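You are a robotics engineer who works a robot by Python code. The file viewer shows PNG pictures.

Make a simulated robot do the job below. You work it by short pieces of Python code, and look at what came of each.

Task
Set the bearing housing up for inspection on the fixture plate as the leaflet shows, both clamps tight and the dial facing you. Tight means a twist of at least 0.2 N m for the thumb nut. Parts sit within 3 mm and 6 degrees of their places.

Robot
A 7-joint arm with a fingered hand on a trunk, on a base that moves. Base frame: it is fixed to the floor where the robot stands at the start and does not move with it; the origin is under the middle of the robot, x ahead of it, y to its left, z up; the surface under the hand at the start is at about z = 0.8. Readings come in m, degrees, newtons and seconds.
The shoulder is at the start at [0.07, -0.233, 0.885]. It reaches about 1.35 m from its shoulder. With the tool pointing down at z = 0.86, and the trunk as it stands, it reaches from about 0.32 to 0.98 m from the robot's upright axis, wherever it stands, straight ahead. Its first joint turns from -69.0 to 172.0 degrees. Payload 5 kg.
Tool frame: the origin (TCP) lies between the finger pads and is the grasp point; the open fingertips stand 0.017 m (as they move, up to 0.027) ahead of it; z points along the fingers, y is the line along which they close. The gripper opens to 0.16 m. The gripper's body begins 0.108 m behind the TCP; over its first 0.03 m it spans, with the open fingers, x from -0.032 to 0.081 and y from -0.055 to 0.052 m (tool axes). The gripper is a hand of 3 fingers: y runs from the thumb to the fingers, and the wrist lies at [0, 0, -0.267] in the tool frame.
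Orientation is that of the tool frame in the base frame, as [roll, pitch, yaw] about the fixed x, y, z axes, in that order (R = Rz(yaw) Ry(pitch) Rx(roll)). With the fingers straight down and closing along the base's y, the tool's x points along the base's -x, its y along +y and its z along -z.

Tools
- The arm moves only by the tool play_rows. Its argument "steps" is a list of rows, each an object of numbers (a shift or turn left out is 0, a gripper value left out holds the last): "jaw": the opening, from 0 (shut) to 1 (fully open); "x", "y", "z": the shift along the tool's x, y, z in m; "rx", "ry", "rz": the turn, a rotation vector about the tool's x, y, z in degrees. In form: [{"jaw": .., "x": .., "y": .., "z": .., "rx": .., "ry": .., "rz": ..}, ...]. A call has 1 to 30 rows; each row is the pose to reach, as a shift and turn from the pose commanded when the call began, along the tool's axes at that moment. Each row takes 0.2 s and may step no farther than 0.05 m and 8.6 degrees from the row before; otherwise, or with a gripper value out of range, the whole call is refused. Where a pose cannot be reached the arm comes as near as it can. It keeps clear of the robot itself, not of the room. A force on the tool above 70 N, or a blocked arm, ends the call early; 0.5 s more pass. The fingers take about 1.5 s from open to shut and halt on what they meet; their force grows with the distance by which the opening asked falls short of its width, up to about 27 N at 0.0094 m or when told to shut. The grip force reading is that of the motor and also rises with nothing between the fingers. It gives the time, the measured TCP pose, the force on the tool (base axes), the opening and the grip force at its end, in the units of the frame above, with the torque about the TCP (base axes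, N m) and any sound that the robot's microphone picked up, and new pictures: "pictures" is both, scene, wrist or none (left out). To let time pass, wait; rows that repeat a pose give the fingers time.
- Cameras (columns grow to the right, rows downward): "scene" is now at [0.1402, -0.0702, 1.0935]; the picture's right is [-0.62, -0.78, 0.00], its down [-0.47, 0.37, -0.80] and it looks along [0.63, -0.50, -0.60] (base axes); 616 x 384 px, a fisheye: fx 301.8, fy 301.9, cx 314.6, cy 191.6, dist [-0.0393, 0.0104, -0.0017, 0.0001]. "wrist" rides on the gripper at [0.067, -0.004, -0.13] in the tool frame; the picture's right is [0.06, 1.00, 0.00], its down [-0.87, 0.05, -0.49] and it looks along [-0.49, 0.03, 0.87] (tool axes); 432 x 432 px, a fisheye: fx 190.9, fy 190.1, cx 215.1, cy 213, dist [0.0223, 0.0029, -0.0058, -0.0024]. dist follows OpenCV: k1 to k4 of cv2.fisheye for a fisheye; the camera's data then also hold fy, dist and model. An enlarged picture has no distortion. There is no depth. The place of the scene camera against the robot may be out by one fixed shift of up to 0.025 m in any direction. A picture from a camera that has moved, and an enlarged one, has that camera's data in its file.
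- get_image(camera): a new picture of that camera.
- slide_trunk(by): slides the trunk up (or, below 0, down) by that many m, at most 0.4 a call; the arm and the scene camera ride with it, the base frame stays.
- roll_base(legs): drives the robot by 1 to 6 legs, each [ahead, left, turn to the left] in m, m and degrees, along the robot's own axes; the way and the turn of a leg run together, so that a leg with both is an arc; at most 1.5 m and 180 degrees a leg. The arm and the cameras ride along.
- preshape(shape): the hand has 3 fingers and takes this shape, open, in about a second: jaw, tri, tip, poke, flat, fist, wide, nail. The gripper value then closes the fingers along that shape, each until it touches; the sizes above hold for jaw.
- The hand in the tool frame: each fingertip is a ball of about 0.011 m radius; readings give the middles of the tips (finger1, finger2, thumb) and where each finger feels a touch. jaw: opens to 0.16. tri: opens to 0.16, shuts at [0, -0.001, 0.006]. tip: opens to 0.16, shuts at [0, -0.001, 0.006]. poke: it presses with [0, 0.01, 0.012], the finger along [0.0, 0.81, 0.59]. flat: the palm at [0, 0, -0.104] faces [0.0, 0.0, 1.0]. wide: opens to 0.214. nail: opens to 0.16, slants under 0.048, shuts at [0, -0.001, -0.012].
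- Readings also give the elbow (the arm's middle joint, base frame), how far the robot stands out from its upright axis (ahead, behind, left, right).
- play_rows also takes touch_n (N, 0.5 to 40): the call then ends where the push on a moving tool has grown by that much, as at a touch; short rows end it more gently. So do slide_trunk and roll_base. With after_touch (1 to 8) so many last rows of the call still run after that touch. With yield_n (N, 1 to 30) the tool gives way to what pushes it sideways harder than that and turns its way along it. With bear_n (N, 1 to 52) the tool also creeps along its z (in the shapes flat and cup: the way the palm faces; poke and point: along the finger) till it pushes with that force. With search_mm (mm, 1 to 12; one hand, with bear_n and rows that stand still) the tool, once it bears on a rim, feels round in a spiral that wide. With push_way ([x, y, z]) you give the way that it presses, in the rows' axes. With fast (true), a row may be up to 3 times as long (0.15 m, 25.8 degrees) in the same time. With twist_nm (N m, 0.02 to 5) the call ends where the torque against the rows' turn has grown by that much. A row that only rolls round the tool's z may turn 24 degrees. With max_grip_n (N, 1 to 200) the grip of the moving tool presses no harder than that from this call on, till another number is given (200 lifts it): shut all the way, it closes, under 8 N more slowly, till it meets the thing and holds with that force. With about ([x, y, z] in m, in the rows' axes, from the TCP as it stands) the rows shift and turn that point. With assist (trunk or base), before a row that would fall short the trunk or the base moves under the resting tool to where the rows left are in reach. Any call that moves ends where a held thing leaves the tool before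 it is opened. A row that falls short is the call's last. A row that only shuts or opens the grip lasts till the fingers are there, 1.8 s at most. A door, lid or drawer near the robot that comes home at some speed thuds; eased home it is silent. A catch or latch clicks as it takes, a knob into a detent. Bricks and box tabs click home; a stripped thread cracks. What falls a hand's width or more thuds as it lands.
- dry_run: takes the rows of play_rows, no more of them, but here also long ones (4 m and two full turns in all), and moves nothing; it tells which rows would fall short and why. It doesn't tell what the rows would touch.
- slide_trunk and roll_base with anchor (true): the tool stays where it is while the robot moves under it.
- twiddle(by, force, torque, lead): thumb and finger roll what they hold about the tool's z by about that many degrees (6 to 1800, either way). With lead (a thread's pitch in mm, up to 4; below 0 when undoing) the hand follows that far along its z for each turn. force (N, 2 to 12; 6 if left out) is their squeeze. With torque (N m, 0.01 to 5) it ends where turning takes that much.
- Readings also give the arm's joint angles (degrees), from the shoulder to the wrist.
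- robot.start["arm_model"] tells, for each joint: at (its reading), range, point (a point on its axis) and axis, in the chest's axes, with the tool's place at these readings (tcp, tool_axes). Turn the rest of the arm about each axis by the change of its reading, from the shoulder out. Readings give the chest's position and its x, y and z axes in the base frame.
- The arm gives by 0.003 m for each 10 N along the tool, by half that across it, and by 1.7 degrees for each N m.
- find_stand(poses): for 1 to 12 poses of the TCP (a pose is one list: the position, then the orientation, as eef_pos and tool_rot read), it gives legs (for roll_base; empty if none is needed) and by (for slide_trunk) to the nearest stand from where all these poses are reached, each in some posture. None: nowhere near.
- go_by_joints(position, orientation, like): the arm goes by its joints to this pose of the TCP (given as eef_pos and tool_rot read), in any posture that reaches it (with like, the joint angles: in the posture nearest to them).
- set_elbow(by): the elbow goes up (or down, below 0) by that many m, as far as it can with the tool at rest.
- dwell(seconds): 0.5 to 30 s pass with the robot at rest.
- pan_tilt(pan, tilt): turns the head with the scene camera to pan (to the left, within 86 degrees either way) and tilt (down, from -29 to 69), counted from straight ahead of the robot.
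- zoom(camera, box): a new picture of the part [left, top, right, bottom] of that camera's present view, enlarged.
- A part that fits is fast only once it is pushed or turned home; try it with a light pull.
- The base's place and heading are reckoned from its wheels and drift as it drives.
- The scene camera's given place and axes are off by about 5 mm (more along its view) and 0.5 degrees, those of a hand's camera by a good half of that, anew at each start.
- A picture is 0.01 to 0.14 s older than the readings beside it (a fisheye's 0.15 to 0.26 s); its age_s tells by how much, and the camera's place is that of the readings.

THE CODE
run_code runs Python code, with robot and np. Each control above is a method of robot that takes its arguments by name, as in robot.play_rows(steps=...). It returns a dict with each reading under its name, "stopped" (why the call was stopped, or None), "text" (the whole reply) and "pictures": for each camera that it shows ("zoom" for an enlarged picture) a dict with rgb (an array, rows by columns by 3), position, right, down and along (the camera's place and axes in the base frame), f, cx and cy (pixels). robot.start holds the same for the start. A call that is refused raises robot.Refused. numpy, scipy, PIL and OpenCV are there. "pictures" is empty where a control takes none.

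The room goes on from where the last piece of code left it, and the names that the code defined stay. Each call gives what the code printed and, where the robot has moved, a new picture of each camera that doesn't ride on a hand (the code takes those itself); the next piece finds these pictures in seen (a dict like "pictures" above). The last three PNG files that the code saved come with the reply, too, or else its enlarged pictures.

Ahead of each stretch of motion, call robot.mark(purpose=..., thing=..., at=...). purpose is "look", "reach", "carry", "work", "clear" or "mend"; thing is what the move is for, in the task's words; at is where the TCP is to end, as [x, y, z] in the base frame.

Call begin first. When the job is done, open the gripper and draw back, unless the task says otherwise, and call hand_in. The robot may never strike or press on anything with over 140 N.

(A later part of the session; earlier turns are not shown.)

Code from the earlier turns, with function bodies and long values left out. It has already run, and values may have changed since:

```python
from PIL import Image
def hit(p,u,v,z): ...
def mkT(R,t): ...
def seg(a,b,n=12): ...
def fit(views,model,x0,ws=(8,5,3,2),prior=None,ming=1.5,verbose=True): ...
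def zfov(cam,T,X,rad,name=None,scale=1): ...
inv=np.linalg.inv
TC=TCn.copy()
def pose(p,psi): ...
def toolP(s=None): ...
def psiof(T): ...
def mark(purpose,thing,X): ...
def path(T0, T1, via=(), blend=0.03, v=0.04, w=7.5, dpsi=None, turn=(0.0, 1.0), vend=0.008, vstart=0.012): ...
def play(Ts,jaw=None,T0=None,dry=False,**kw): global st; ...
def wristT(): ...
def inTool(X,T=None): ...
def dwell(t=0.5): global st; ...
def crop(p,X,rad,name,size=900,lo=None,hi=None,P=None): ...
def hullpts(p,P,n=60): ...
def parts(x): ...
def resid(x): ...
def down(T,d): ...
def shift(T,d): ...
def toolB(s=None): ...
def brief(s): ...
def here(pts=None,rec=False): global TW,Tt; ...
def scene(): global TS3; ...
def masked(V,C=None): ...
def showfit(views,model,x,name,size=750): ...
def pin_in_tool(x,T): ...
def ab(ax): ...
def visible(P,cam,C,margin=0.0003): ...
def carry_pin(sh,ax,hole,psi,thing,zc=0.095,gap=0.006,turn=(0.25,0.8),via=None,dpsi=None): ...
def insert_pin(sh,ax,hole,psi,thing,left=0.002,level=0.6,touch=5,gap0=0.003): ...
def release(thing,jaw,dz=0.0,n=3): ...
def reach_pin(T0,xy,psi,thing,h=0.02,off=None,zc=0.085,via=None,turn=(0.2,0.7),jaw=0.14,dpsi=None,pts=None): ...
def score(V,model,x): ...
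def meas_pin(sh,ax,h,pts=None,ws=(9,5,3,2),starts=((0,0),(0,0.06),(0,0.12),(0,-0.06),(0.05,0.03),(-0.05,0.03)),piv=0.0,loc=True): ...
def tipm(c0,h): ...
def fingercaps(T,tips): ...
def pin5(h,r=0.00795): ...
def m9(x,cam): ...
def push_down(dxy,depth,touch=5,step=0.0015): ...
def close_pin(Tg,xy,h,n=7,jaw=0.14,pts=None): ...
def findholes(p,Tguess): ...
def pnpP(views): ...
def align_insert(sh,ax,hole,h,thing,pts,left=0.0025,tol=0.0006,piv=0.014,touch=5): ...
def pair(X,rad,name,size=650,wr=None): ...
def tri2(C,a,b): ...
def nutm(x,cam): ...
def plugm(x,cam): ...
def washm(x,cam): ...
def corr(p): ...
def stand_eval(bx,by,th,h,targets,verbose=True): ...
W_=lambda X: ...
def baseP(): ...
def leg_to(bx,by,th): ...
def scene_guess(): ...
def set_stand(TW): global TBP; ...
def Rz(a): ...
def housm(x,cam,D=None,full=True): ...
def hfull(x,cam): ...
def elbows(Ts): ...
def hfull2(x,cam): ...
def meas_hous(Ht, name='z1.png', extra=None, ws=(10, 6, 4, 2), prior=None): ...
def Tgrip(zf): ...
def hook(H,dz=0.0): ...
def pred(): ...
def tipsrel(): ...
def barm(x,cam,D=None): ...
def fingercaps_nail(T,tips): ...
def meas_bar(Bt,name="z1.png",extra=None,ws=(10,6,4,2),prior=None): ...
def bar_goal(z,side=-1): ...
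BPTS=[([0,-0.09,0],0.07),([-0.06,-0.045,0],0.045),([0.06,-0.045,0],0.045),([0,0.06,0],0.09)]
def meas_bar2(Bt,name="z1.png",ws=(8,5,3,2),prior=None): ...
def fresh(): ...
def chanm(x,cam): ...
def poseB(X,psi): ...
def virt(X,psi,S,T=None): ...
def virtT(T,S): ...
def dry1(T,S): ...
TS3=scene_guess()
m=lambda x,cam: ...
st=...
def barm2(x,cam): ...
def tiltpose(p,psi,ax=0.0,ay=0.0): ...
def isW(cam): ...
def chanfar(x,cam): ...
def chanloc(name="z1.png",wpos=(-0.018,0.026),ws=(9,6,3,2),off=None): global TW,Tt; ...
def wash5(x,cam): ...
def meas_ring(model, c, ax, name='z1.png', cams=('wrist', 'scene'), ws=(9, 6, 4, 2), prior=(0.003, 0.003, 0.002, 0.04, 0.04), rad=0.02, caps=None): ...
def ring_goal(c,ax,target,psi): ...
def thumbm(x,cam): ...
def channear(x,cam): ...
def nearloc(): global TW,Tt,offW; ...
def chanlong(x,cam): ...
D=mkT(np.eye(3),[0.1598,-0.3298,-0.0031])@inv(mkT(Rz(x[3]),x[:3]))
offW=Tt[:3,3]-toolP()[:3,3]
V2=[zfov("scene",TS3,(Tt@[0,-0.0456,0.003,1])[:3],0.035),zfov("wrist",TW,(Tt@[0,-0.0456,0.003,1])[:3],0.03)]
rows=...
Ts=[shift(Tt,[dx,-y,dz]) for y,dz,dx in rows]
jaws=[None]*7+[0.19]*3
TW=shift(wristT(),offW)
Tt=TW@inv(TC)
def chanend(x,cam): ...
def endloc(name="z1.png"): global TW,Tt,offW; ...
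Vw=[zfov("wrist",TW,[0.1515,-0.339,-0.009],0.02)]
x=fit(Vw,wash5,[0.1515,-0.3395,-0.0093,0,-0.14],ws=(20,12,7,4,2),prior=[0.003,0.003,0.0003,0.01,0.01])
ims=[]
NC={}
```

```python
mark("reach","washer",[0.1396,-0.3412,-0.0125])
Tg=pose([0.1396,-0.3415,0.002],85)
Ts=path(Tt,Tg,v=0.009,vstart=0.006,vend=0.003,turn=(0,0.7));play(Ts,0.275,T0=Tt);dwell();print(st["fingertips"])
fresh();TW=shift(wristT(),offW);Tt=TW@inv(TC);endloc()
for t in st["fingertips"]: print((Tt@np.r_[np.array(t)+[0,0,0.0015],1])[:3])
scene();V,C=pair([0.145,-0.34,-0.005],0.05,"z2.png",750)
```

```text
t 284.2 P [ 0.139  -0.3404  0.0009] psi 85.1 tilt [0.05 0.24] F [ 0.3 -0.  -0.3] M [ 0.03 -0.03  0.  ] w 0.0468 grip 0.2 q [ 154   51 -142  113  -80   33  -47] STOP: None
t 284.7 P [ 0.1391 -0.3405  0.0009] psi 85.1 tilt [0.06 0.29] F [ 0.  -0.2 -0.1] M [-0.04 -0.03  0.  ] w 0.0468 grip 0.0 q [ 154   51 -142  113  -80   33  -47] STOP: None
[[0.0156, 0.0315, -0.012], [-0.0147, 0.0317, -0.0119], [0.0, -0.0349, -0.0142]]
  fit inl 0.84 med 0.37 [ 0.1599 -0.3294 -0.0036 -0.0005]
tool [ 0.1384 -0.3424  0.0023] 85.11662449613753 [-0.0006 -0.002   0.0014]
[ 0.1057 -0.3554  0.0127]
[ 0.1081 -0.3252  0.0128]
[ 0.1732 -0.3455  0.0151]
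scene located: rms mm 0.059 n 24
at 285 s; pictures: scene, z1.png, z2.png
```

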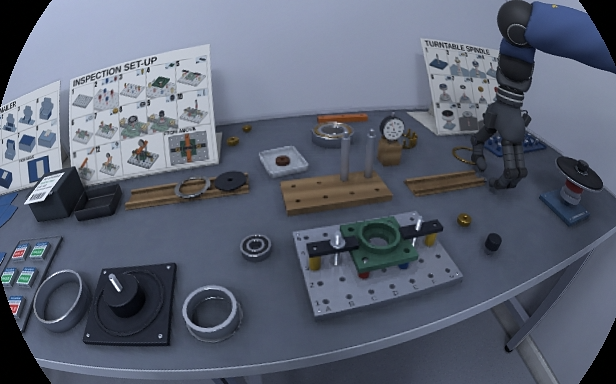

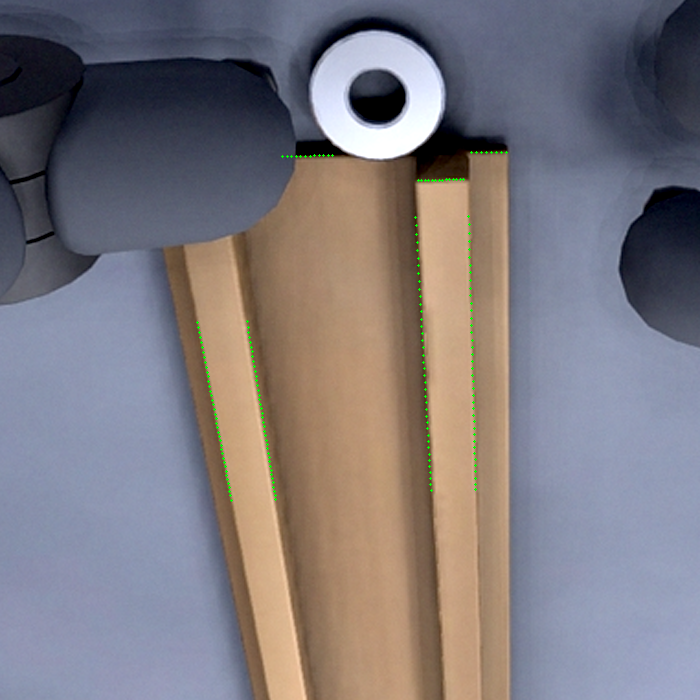

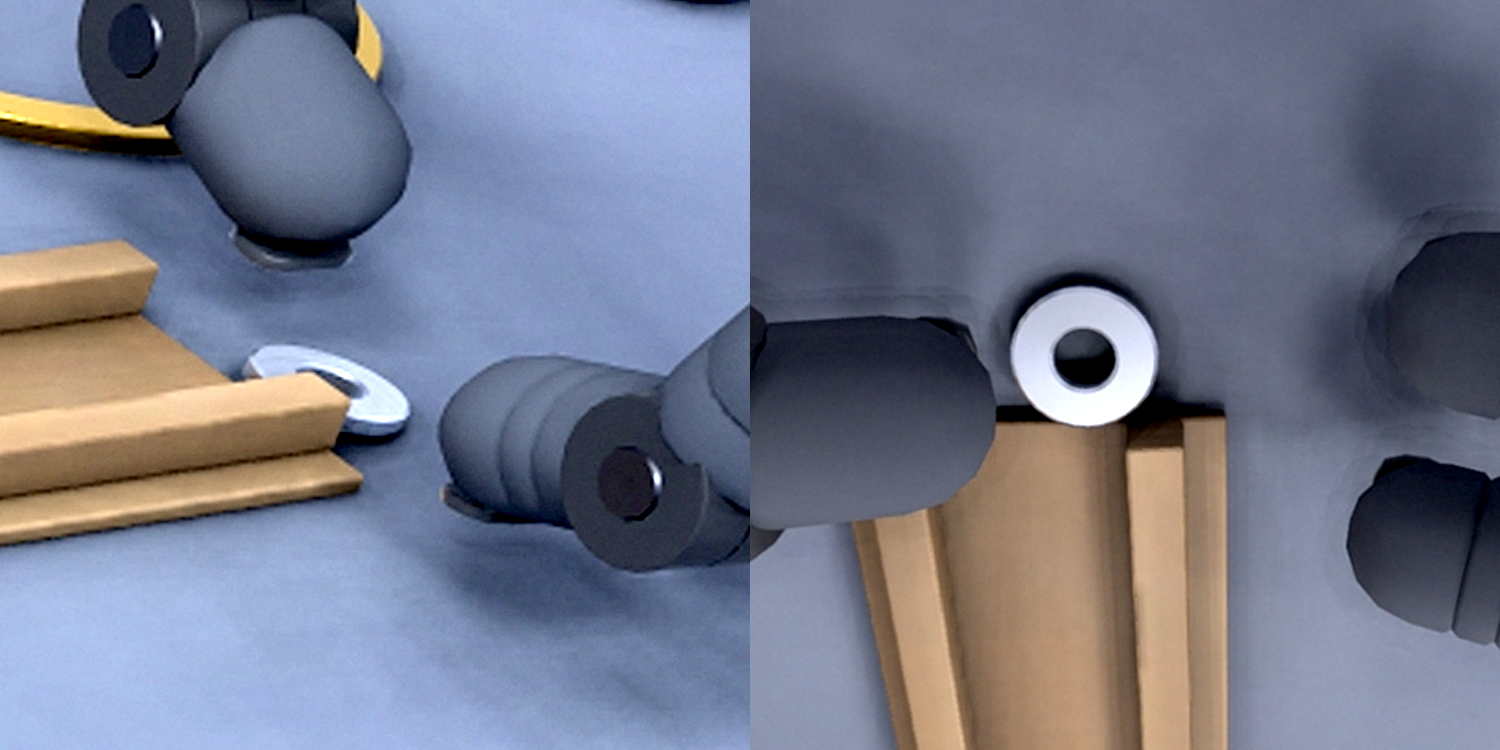

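```python
T1=tiltpose(Tt[:3,3]+[0.0005,0.0017,0],85,-0.6)
Ts=[shift(T1,[0,0,-z]) for z in (0.002,0.006,0.010,0.012,0.013,0.014,0.015,0.016,0.017,0.018)]
play(Ts,T0=Tt,touch_n=2);print(st["fingertips"])
if st["stopped"]:
    T0=toolP();mark("work","washer",T0[:3,3]+[-0.012,-0.002,0])
    n=8;Ts=[shift(T0,[-0.011*k/n,-0.0025*k/n,0.0003]) for k in range(1,n+1)]
    play(Ts,[0.275-(0.275-0.13)*k/n for k in range(1,n+1)],T0=T0,max_grip_n=5)
dwell();print(st["fingertips"])
fresh();TW=shift(wristT(),offW);Tt=TW@inv(TC);scene();V,C=pair([0.135,-0.342,-0.008],0.04,"z2.png",750)
```

```text
t 286.7 P [ 0.1405 -0.3392 -0.0125] psi 84.7 tilt [-0.56  0.01] F [0.2 0.2 1.8] M [ 0.04 -0.06  0.  ] w 0.0407 grip 4.3 q [ 152   51 -142  113  -79   32  -46] STOP: stopped in row 8: the force on the tool changed by as much as was asked; the commanded pose now lies on the row's line, as far along as the tool got
    ['touch: [-, -, [0.0006, -0.0331, -0.0007]]']
[[0.0156, 0.0301, -0.0124], [-0.0152, 0.03, -0.0121], [0.0001, -0.0334, -0.0133]]
t 288.8 P [ 0.1308 -0.3409 -0.0116] psi 84.8 tilt [-0.63  0.02] F [-0.1  0.9  0.4] M [ 0.03 -0.02  0.01] w 0.0261 grip 1.2 q [ 153   52 -142  114  -80   32  -46] STOP: None
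t 289.4 P [ 0.1307 -0.341  -0.0117] psi 84.8 tilt [-0.65  0.02] F [ 0.1 -0.2  0. ] M [-0.01  0.01 -0.03] w 0.0236 grip 1.8 q [ 153   52 -142  114  -80   32  -46] STOP: None
[[0.0149, 0.0207, -0.0134], [-0.0142, 0.0207, -0.0116], [0.0003, -0.0226, -0.0142]]
scene located: rms mm 0.054 n 22
at 289 s; pictures: scene, z2.png
```

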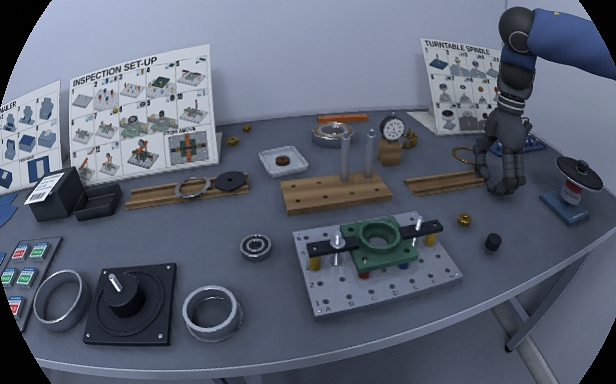

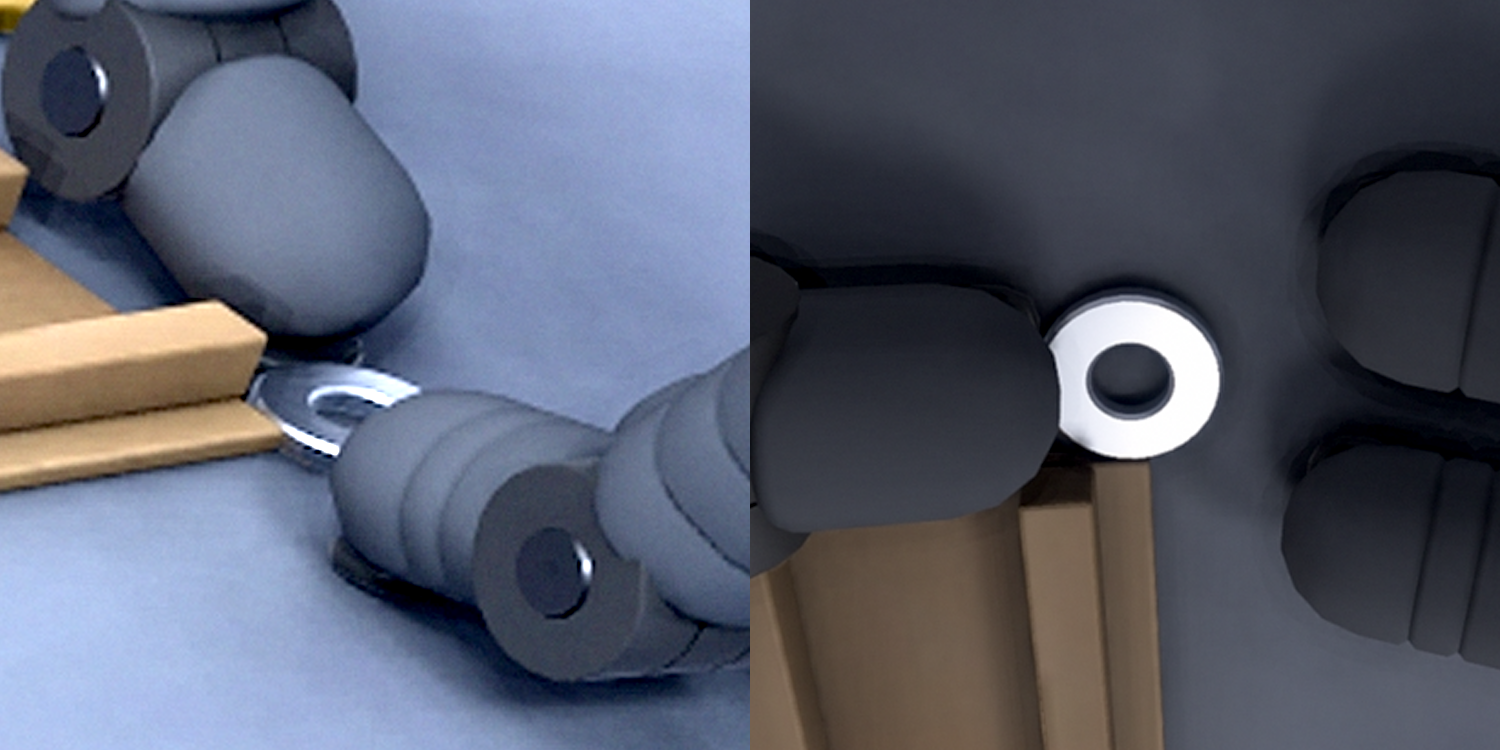

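```python
def wflat(z): return lambda x,cam:wash5([x[0],x[1],z,0,0],cam)
cc=hit(C[1],1131-750,381,-0.0108);print(cc)
def chanend2(x,cam):
    x0,y0,z0,yaw=x[:4];R=Rz(yaw);W_=lambda v:np.array([x0,y0,z0])+R@np.array(v,float);wi,wo,wb=0.014,0.022,0.0285;zf=-0.008
    L=[seg(W_([a,l0,z]),W_([a,l,z]),n=40) for a,z,l0,l in [(wo,0,0.025,0.07),(wi,0,0.025,0.07),(-wi,0,0.001,0.07),(-wo,0,0.001,0.07)]]
    L+=[seg(W_([-wo,0,0]),W_([-wi,0,0]),n=20),seg(W_([-wb,0,zf]),W_([-wo,0,zf]),n=12)]
    return L
chanend=chanend2;endloc()
Vw=masked([zfov("wrist",TW,cc,0.02),zfov("scene",TS3,cc,0.035)],fingercaps_nail(Tt,st["fingertips"]))
x=fit(Vw[:1],wflat(-0.0108),cc[:2],ws=(16,10,6,3,2));showfit(Vw,wflat(-0.0108),x,"z2.png",600)
w1=np.r_[x,-0.0108];print(w1,"in tool",inTool(w1,Tt))
```

```text
[ 0.1347 -0.3399 -0.0108]
  fit inl 0.84 med 0.32 [ 0.1612 -0.3301 -0.0015  0.0026]
tool [ 0.1286 -0.3426 -0.0119] 84.62800082511443 [-0.0021 -0.0016 -0.0001]
  fit inl 0.70 med 0.59 [ 0.1334 -0.3404]
[ 0.1334 -0.3404 -0.0108] in tool [-0.0026 -0.0045 -0.0011]
at 289 s; pictures: z1.png, z2.png
```

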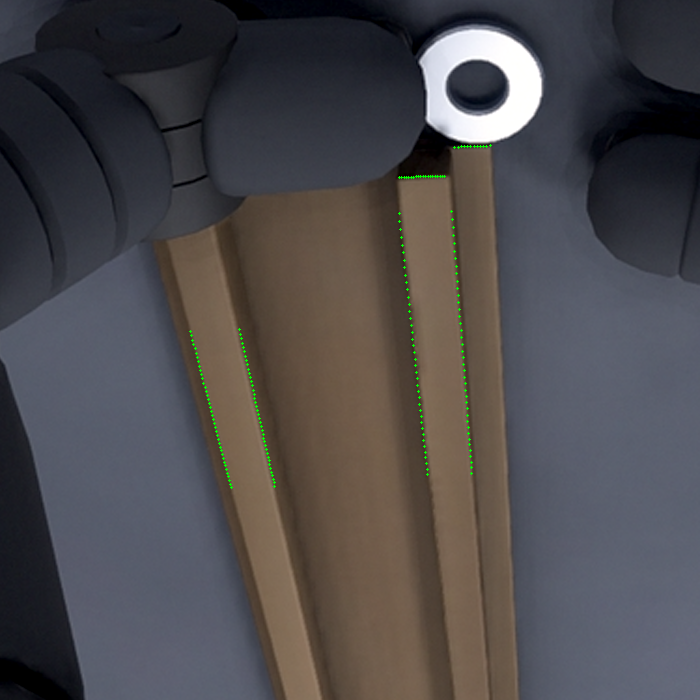

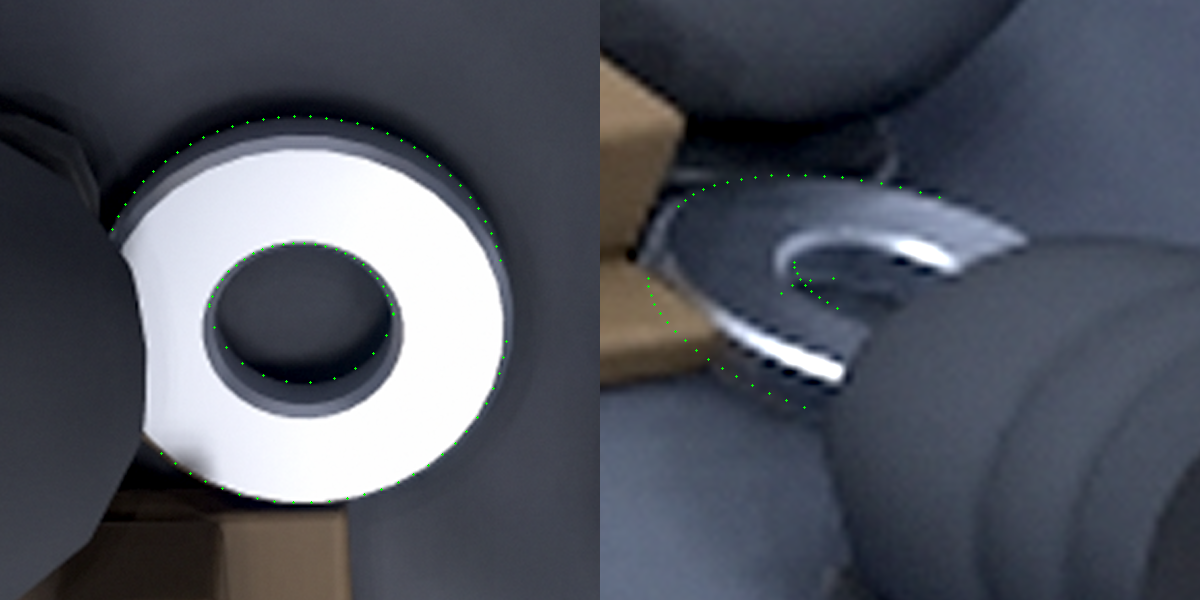

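```python
mark("reach","washer",[0.133,-0.348,-0.0125])
wt=inTool(w1,Tt);d=Tt[:3,:3]@np.array([wt[0]+0.0078,wt[1]+0.0003,0]);d[2]=0;print(d)
play([shift(Tt,[d[0]*0.8,d[1]*0.3,0.0002]),shift(Tt,d+[0,0,0.0002])],T0=Tt);dwell();print(st["fingertips"])
fresh();TW=shift(wristT(),offW);Tt=TW@inv(TC);endloc()
Vw=masked([zfov("wrist",TW,w1,0.02)],fingercaps_nail(Tt,st["fingertips"]))
x=fit(Vw[:1],wflat(-0.0108),w1[:2],ws=(16,10,6,3,2));w1=np.r_[x,-0.0108];print(w1,"in tool",inTool(w1,Tt))
scene();V,C=pair(w1,0.035,"z2.png",750)
```

```text
[ 0.0037 -0.0055  0.    ]
t 290.1 P [ 0.1325 -0.3448 -0.0127] psi 84.6 tilt [-0.57  0.04] F [0.  0.  0.1] M [ 0.01 -0.01  0.  ] w 0.0206 grip 0.2 q [ 153   52 -142  114  -80   32  -47] STOP: None
    ['touch: [-, -, [-0.0003, -0.0225, -0.0008]]']
t 290.7 P [ 0.1325 -0.3447 -0.0127] psi 84.6 tilt [-0.56 -0.02] F [0.1 0.3 0.8] M [ 0.01 -0.03 -0.03] w 0.0206 grip 0.1 q [ 153   52 -142  114  -80   32  -47] STOP: None
    ['touch: [-, -, [-0.0001, -0.0228, -0.001]]']
[[0.0149, 0.0201, -0.0106], [-0.015, 0.0205, -0.0109], [-0.0007, -0.0231, -0.0131]]
  fit inl 0.86 med 0.30 [ 0.1584 -0.3287 -0.0043  0.0001]
tool [ 0.1318 -0.3474 -0.0117] 84.62274681575535 [-0.0007 -0.0026  0.001 ]
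  fit inl 0.69 med 0.56 [ 0.1317 -0.3403]
[ 0.1317 -0.3403 -0.0108] in tool [-0.007   0.0007 -0.0009]
scene located: rms mm 0.060 n 24
at 291 s; pictures: scene, z1.png, z2.png
```

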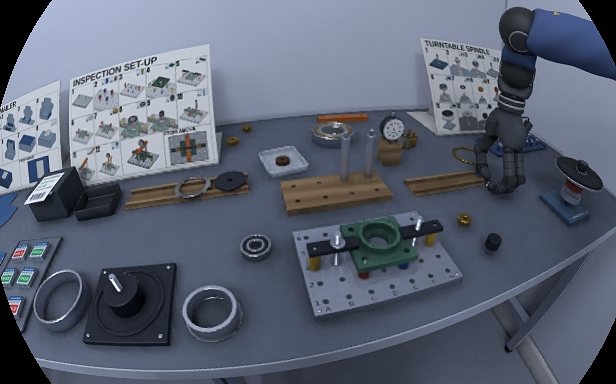

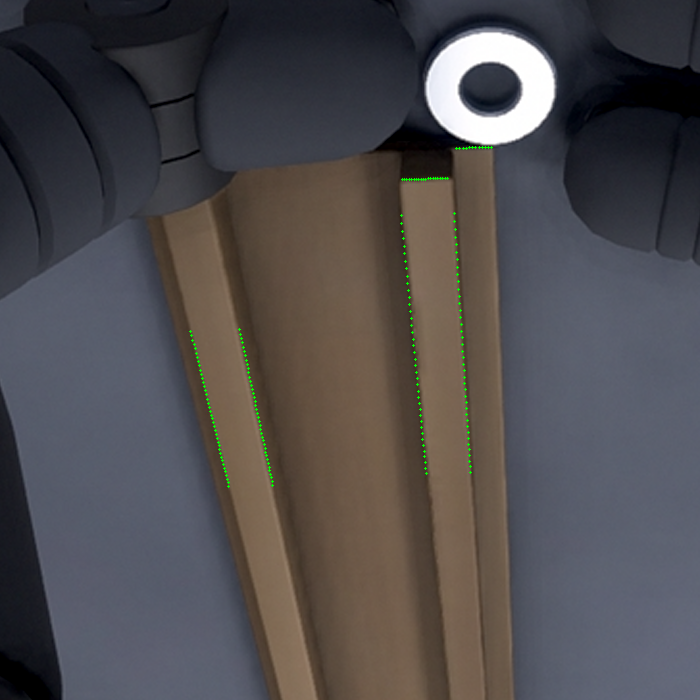

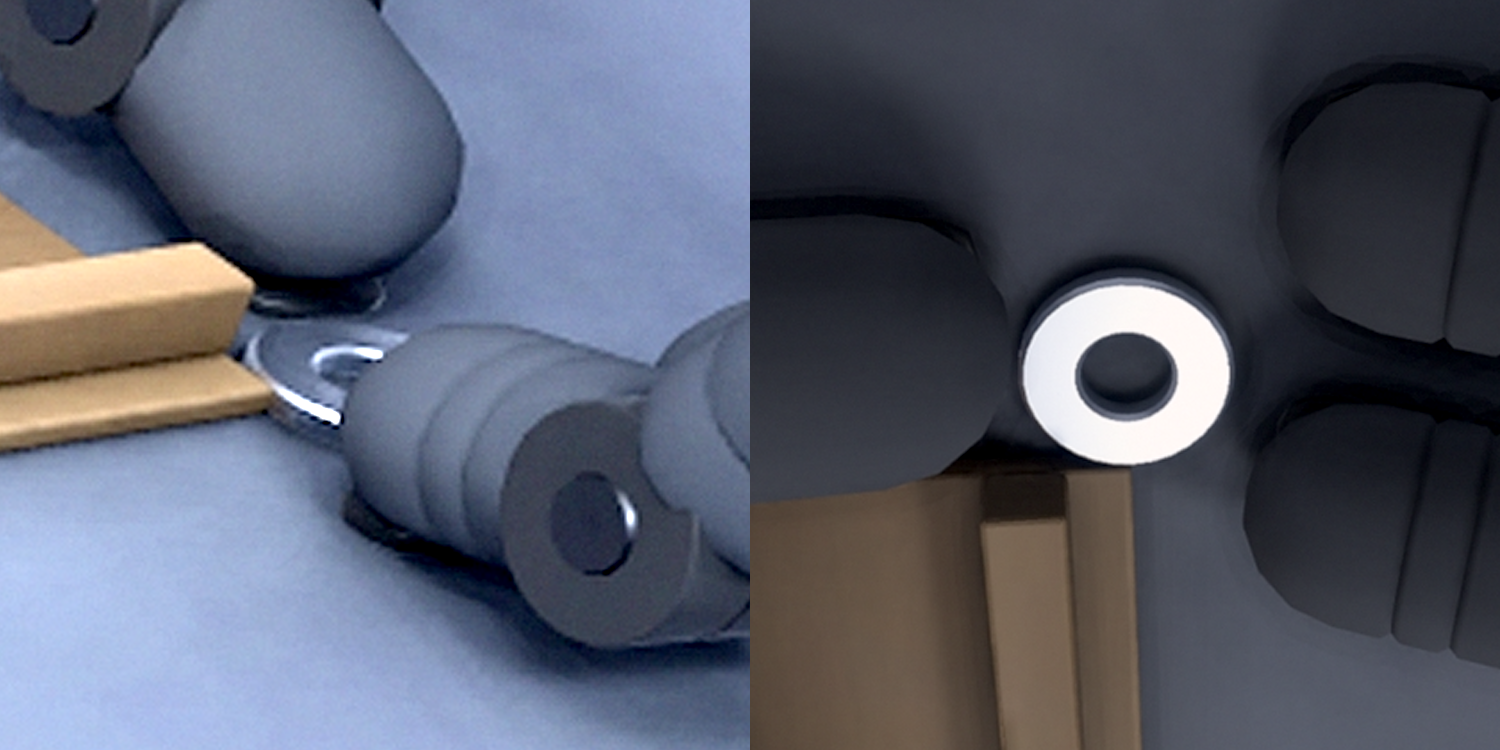

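```python
st=robot.play_rows(steps=[dict(x=0.0007,rx=0.4),dict(x=0.0007,rx=0.4,jaw=0)],max_grip_n=5,bear_n=3);brief(st);print(st["fingertips"])
dwell();print(st["fingertips"])
fresh();TW=shift(wristT(),offW);Tt=TW@inv(TC);endloc();scene();V,C=pair(w1,0.03,"z2.png",750)
```

```text
t 292.0 P [ 0.1325 -0.3476 -0.0127] psi 84.7 tilt [-0.18  0.09] F [0.1 0.5 2.8] M [ 0.01  0.03 -0.03] w 0.0084 grip 4.9 q [ 153   52 -142  114  -80   32  -47] STOP: None
    ['touch: [-, [-0.0097, 0.0107, -0.0021], [-0.0062, -0.0118, -0.0022]]']
[[0.014, 0.009, -0.0109], [-0.0156, 0.0162, -0.0108], [-0.0001, -0.0195, -0.0132]]
t 292.5 P [ 0.1327 -0.3476 -0.0124] psi 84.6 tilt [-0.15  0.09] F [ 0.8 -0.4  2.8] M [ 0.01  0.01 -0.07] w 0.0074 grip 4.6 q [ 153   52 -142  114  -80   32  -47] STOP: None
    ['touch: [-, [-0.0101, 0.0115, -0.0011], [-0.0063, -0.0103, -0.0022]]']
[[0.015, 0.0089, -0.0136], [-0.0156, 0.0162, -0.0108], [0.0006, -0.0183, -0.0133]]
  fit inl 0.87 med 0.27 [ 0.1599 -0.3315 -0.0027  0.0005]
tool [ 0.1318 -0.3485 -0.0118] 84.6062617343467 [-0.0008 -0.0009  0.0006]
scene located: rms mm 0.054 n 22
at 292 s; pictures: scene, z1.png, z2.png
```

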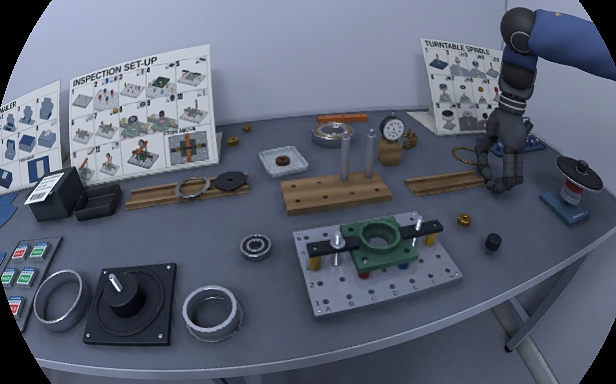

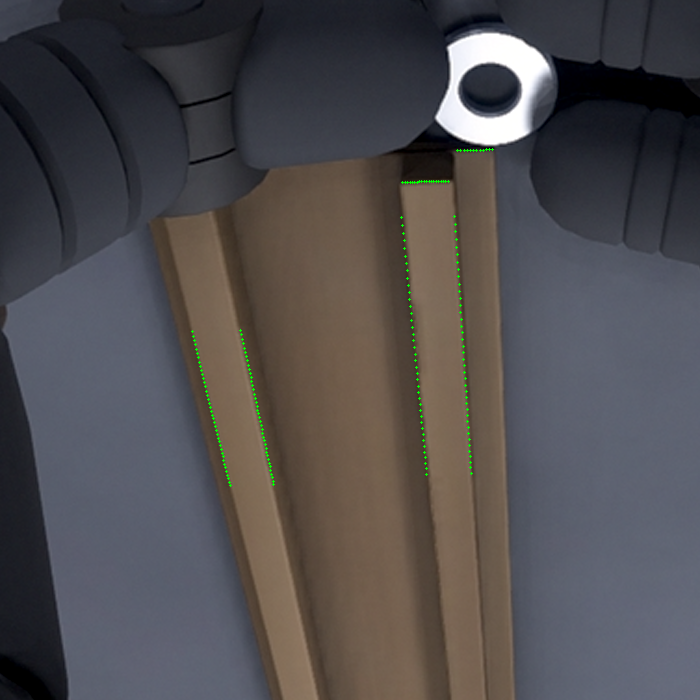

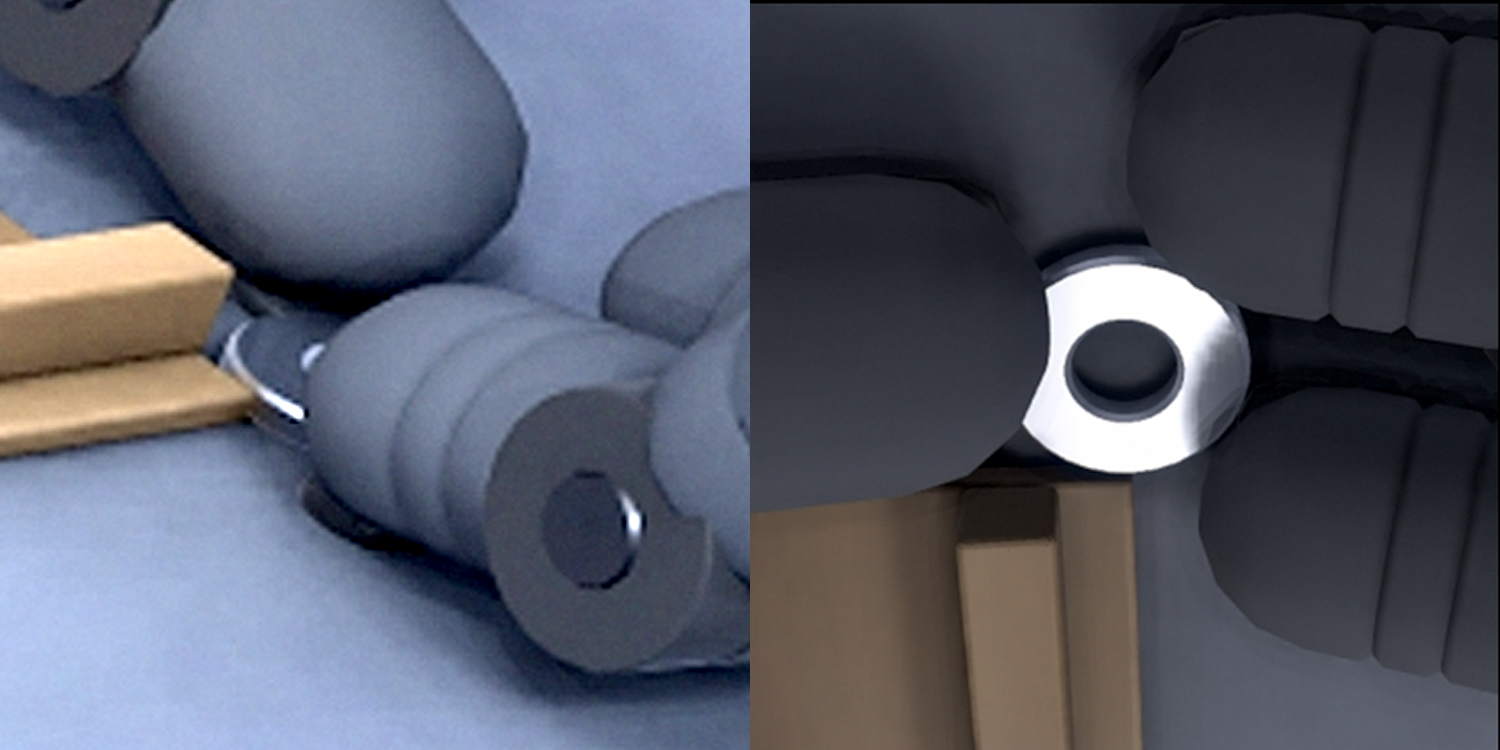

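```python
mark("carry","washer",[0,-0.068,0.045])
Ts=[shift(Tt,[0,-y,z]) for y,z in ((0,0.002),(0.0005,0.006),(0.001,0.012),(0.001,0.018))]
play(Ts,T0=Tt);dwell();print(st["fingertips"])
fresh();TW=shift(wristT(),offW);Tt=TW@inv(TC);endloc("z2.png");scene()
wc,wax=meas_ring(wash5,np.array([-0.008,0.0005,-0.001]),np.array([0,0,-1.]),prior=(0.003,0.003,0.002,0.1,0.1))
V,C=pair((Tt@np.r_[wc,1])[:3],0.03,"z2.png",750)
```

```text
t 293.6 P [ 0.1308 -0.3471  0.0045] psi 84.7 tilt [-0.11 -0.02] F [0.9 0.3 0.3] M [-0.01  0.    0.02] w 0.0074 grip 2.7 q [ 154   52 -142  113  -81   33  -48] STOP: None
    ['touch: [-, [-0.0095, 0.0099, 0.0], [-0.0067, -0.0099, -0.0015]]']
t 294.1 P [ 0.131  -0.3472  0.0043] psi 84.7 tilt [-0.14 -0.04] F [-0.1  0.3 -0.4] M [ 0.03  0.01 -0.04] w 0.0074 grip 3.2 q [ 154   52 -142  113  -81   33  -48] STOP: None
    ['touch: [-, [-0.0088, 0.0095, -0.0018], [-0.0072, -0.0102, -0.0016]]']
[[0.015, 0.0089, -0.0136], [-0.0157, 0.0169, -0.0117], [0.0006, -0.0183, -0.0133]]
  fit inl 0.77 med 0.57 [ 0.1583 -0.3284 -0.0029  0.0019]
tool [ 0.1316 -0.3495  0.0048] 84.63579627335854 [ 0.0006 -0.0023  0.0004]
scene located: rms mm 0.048 n 21
  fit inl 0.26 med 0.56 [ 0.1312 -0.3424  0.0069 -0.0312  0.0308]
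top centre in P [ 0.1312 -0.3424  0.0069] tilt [-1.8  1.8] in tool [-0.007   0.0011 -0.0022] [-0.0268  0.0362 -0.999 ]
at 294 s; pictures: scene, z1.png, z2.png
```

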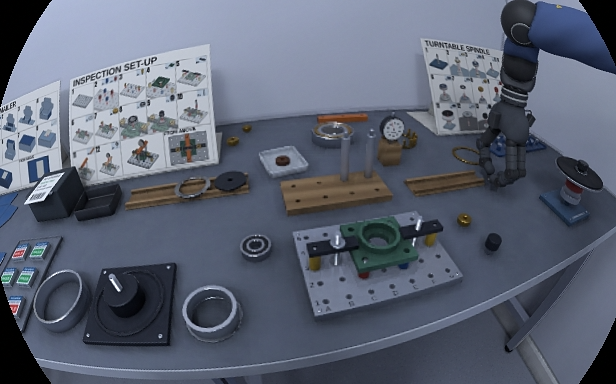

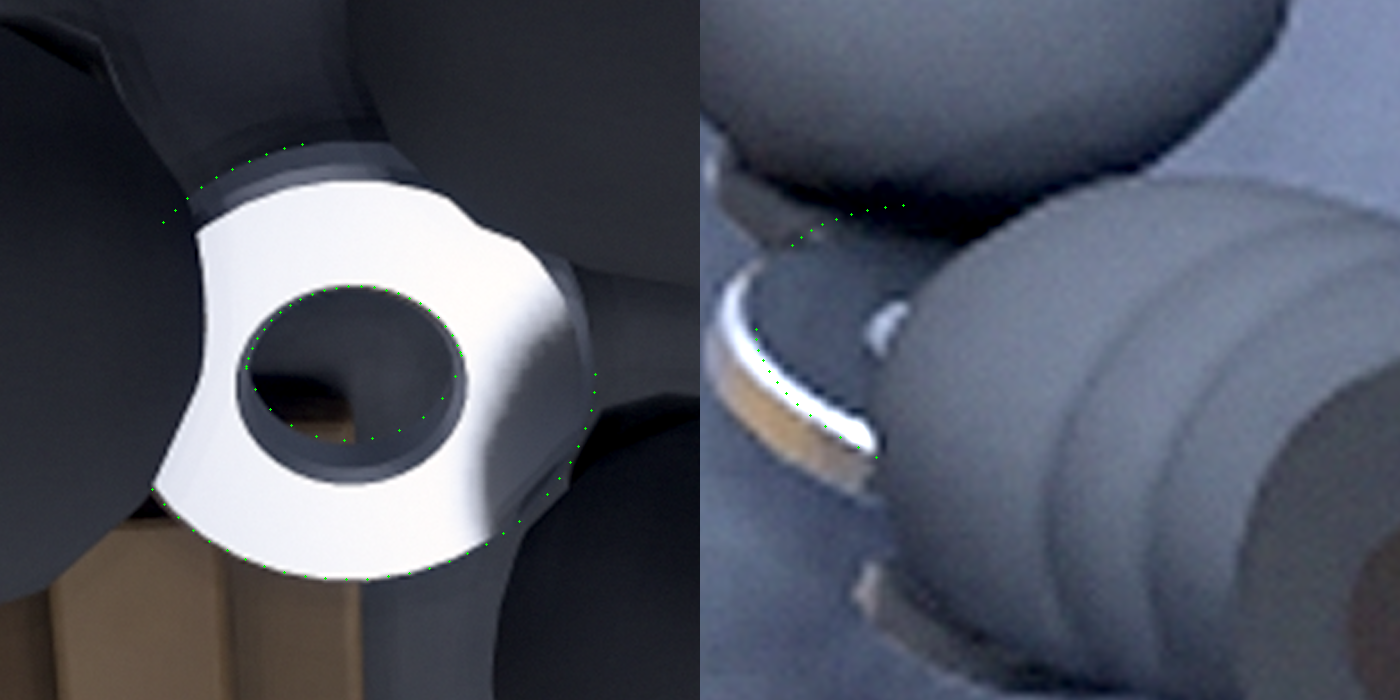

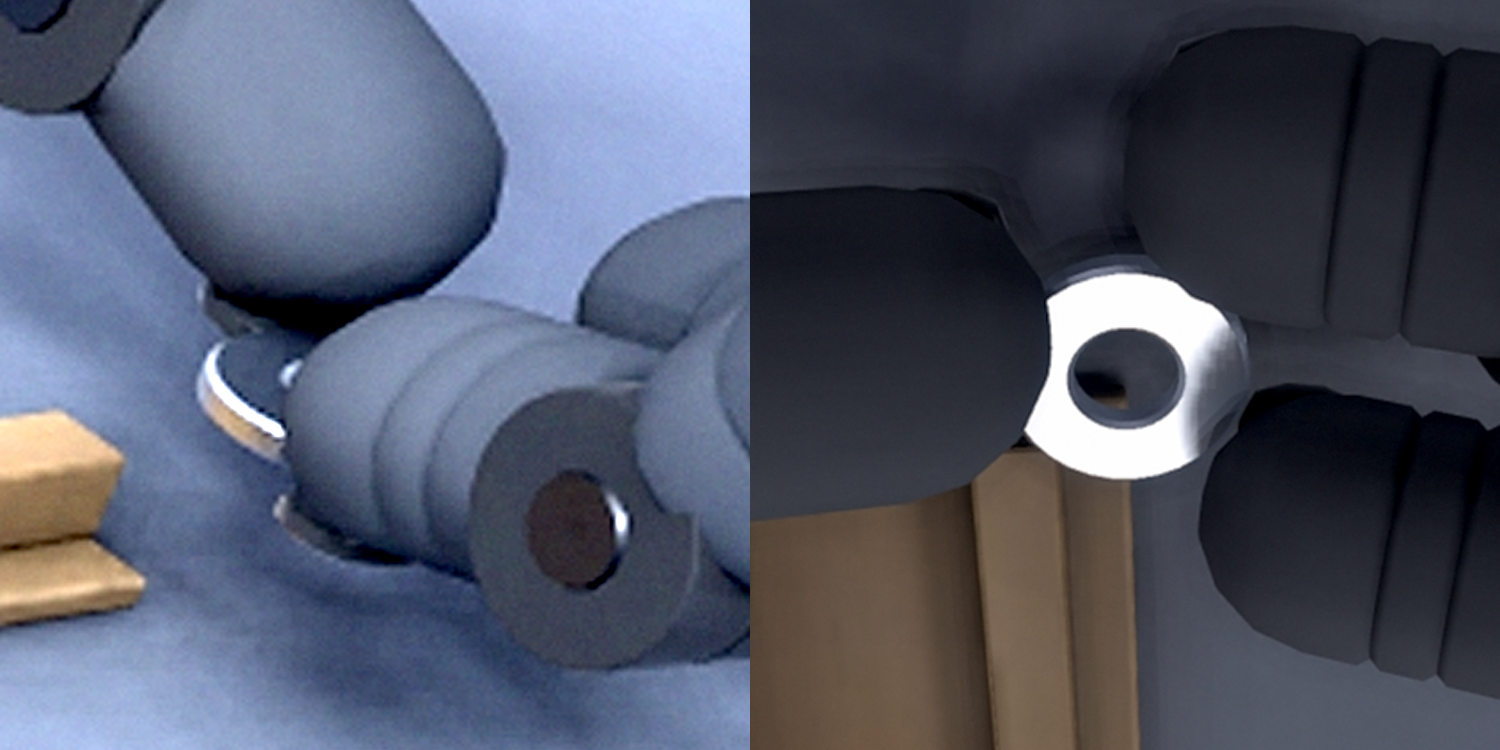

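```python
wc=np.array([-0.0077,0.0008,-0.001]);wax=np.array([0,0,-1.])
Tg=ring_goal(wc,wax,[0,-0.06,0.0675],88)
T0=toolP();p0=T0[:3,3]
Ts=path(T0,Tg,via=[[p0[0]-0.003,p0[1],0.055],[Tg[0,3]+0.004,Tg[1,3]-0.008,0.088]],blend=0.04,v=0.028,vstart=0.006,vend=0.003)
play(Ts,T0=T0,dry=True);play(Ts,T0=T0);dwell();print(st["fingertips"])
fresh();here(BPTS,True);scene();wc,wax=meas_ring(wash5,wc,wax,prior=(0.003,0.003,0.001,0.05,0.05))
```

```text
15 every row is in reach
fingertips at the last pose, as now bent (base frame): [[0.468, -0.032, 0.891], [0.48, -0.004, 0.889], [0.499, -0.037, 0.891]]
t 297.5 P [ 0.0023 -0.0673  0.0667] psi 88.1 tilt [-0.17 -0.28] F [-0.8 -0.8 -0.2] M [0.02 0.01 0.05] w 0.0061 grip 3.4 q [ 158   42 -119  136  -69   48   -7] STOP: None
    ['touch: [-, [-0.0086, 0.0094, -0.0008], [-0.0069, -0.0093, -0.0012]]']
t 298.0 P [ 0.0024 -0.0673  0.0668] psi 88.1 tilt [-0.17 -0.18] F [0.1 0.1 0.2] M [ 0.   -0.04  0.  ] w 0.0061 grip 3.0 q [ 158   42 -119  136  -69   48   -7] STOP: None
    ['touch: [-, [-0.0091, 0.0092, -0.0004], [-0.0067, -0.01, -0.0006]]']
[[0.015, 0.0089, -0.0136], [-0.015, 0.0165, -0.011], [-0.0002, -0.0178, -0.0123]]
wrist located: rms mm 0.019 n 15
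   tool (camera) [ 0.0025 -0.0682  0.0662] psi 88.03 tilt [-0.12 -0.12] minus reading mm [ 0.  -0.9 -0.5]
scene located: rms mm 0.081 n 23
  fit inl 0.28 med 0.42 [ 0.0019 -0.0609  0.0676 -0.0146  0.0124]
top centre in P [ 0.0019 -0.0609  0.0676] tilt [-0.8  0.7] in tool [-0.0072  0.0008 -0.0014] [-0.0098  0.017  -0.9998]
at 298 s; pictures: scene, z1.png
```

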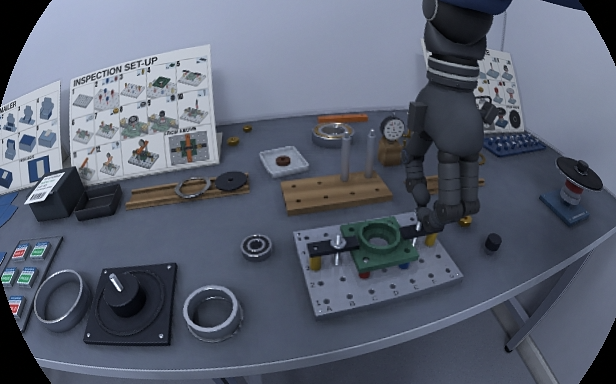

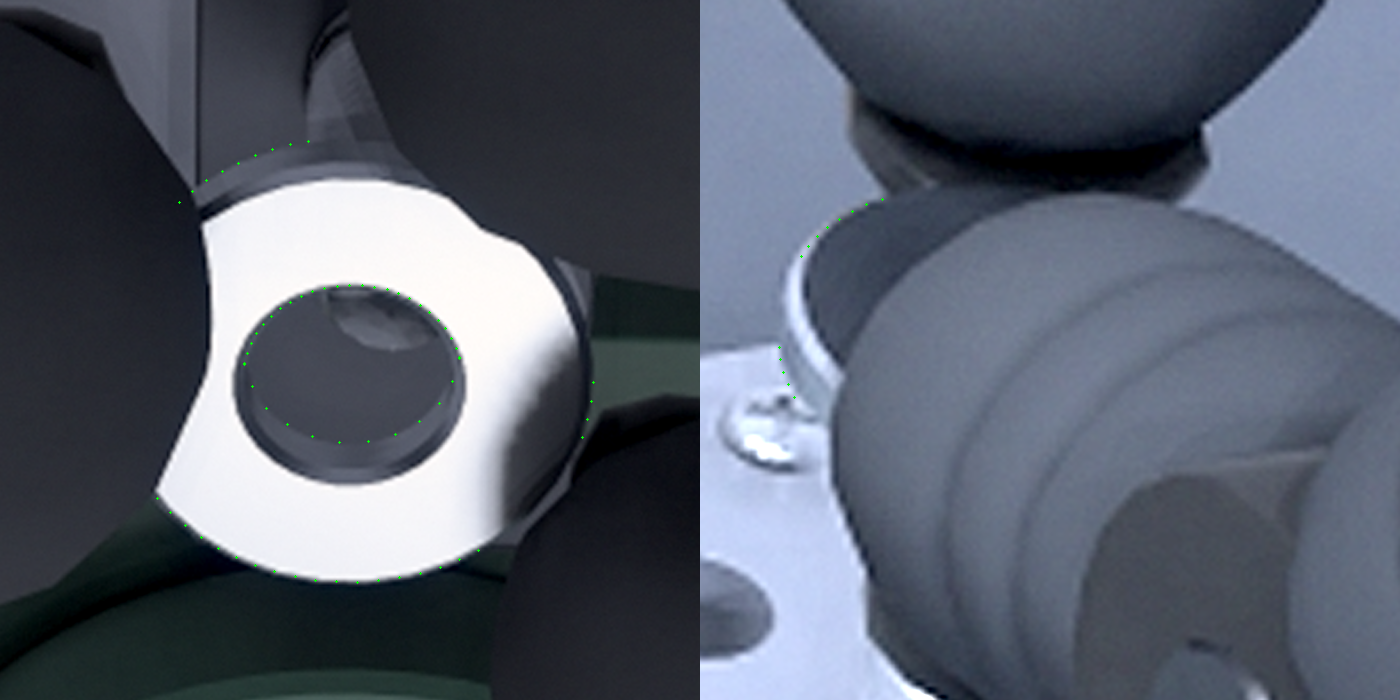

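```python
cP=(Tt@np.r_[wc,1])[:3];d=np.array([0,-0.06,0.0632])-cP
play([shift(Tt,d*[0.9,0.9,0.4]),shift(Tt,d*[0.9,0.9,1])],T0=Tt);dwell()
fresh();here(BPTS,True);scene();wc,wax=meas_ring(wash5,wc,wax,prior=(0.003,0.003,0.001,0.05,0.05))
```

```text
t 298.9 P [ 0.001  -0.0675  0.0618] psi 88.1 tilt [-0.12 -0.25] F [ 0.7 -0.3 -0.2] M [-0.02  0.01  0.04] w 0.0061 grip 2.9 q [ 158   42 -118  137  -69   47   -6] STOP: None
    ['touch: [-, [-0.0096, 0.009, -0.0013], [-0.0069, -0.0097, -0.0006]]']
t 299.4 P [ 0.0011 -0.0672  0.0619] psi 88.1 tilt [-0.14 -0.26] F [0.  0.  0.2] M [ 0.02  0.   -0.03] w 0.0061 grip 3.1 q [ 158   42 -118  137  -69   47   -6] STOP: None
    ['touch: [-, [-0.0092, 0.0092, -0.0015], [-0.0068, -0.0101, -0.001]]']
wrist located: rms mm 0.016 n 13
   tool (camera) [ 0.0001 -0.0678  0.0618] psi 88.04 tilt [-0.1  -0.12] minus reading mm [-1.  -0.6 -0.1]
scene located: rms mm 0.080 n 23
  fit inl 0.26 med 0.34 [-0.0004 -0.0606  0.0632  0.0065  0.0065]
top centre in P [-0.0004 -0.0606  0.0632] tilt [0.4 0.4] in tool [-0.0071  0.0007 -0.0015] [-0.0046 -0.0047 -1.    ]
at 299 s; pictures: scene, z1.png
```

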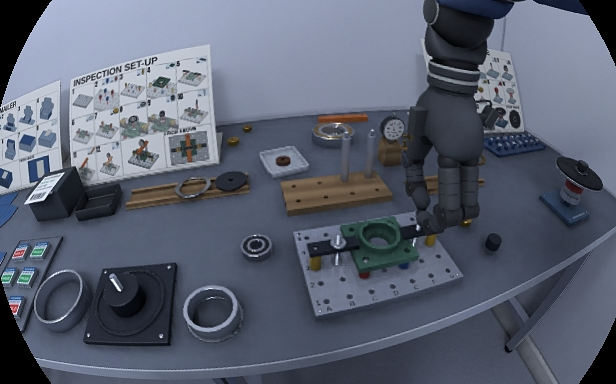

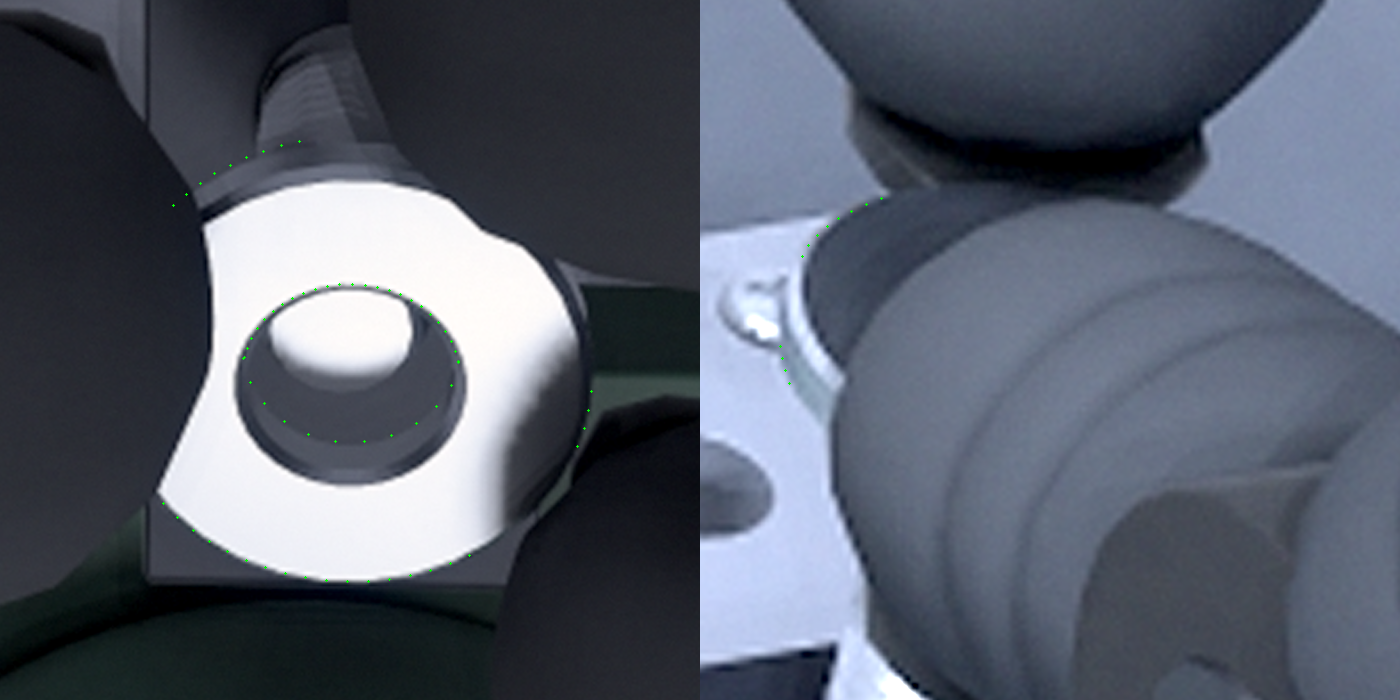

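```python
push_down([0.0002,0.0004],0.020,touch=2.5,step=0.0025)
fresh();here(BPTS,True);scene();V,C=pair([0,-0.06,0.045],0.025,"z1.png",700)
```

```text
t 301.1 P [ 0.0007 -0.0664  0.056 ] psi 88.0 tilt [-0.06 -0.16] F [1.4 0.9 0.5] M [-0.   -0.03 -0.02] w 0.0061 grip 2.6 q [ 157   42 -118  137  -68   46   -6] STOP: stopped in row 6: the force on the tool changed by as much as was asked; the commanded pose now lies on the row's line, as far along as the tool got
    ['touch: [-, [-0.0112, 0.0095, -0.0036], [-0.0063, -0.0097, -0.0014]]']
t 301.6 P [ 0.0006 -0.0664  0.056 ] psi 88.0 tilt [-0.06 -0.16] F [ 0.9  0.3 -0.5] M [-0.01  0.03 -0.02] w 0.0061 grip 2.9 q [ 157   42 -118  137  -68   46   -6] STOP: None
    ['touch: [-, [-0.0115, 0.009, -0.0048], [-0.0071, -0.0109, -0.0004]]']
wrist located: rms mm 0.026 n 14
   tool (camera) [ 0.0006 -0.0674  0.0558] psi 88.03 tilt [-0.12 -0.1 ] minus reading mm [-0.1 -1.  -0.2]
scene located: rms mm 0.042 n 18
at 302 s; pictures: scene, z1.png
```

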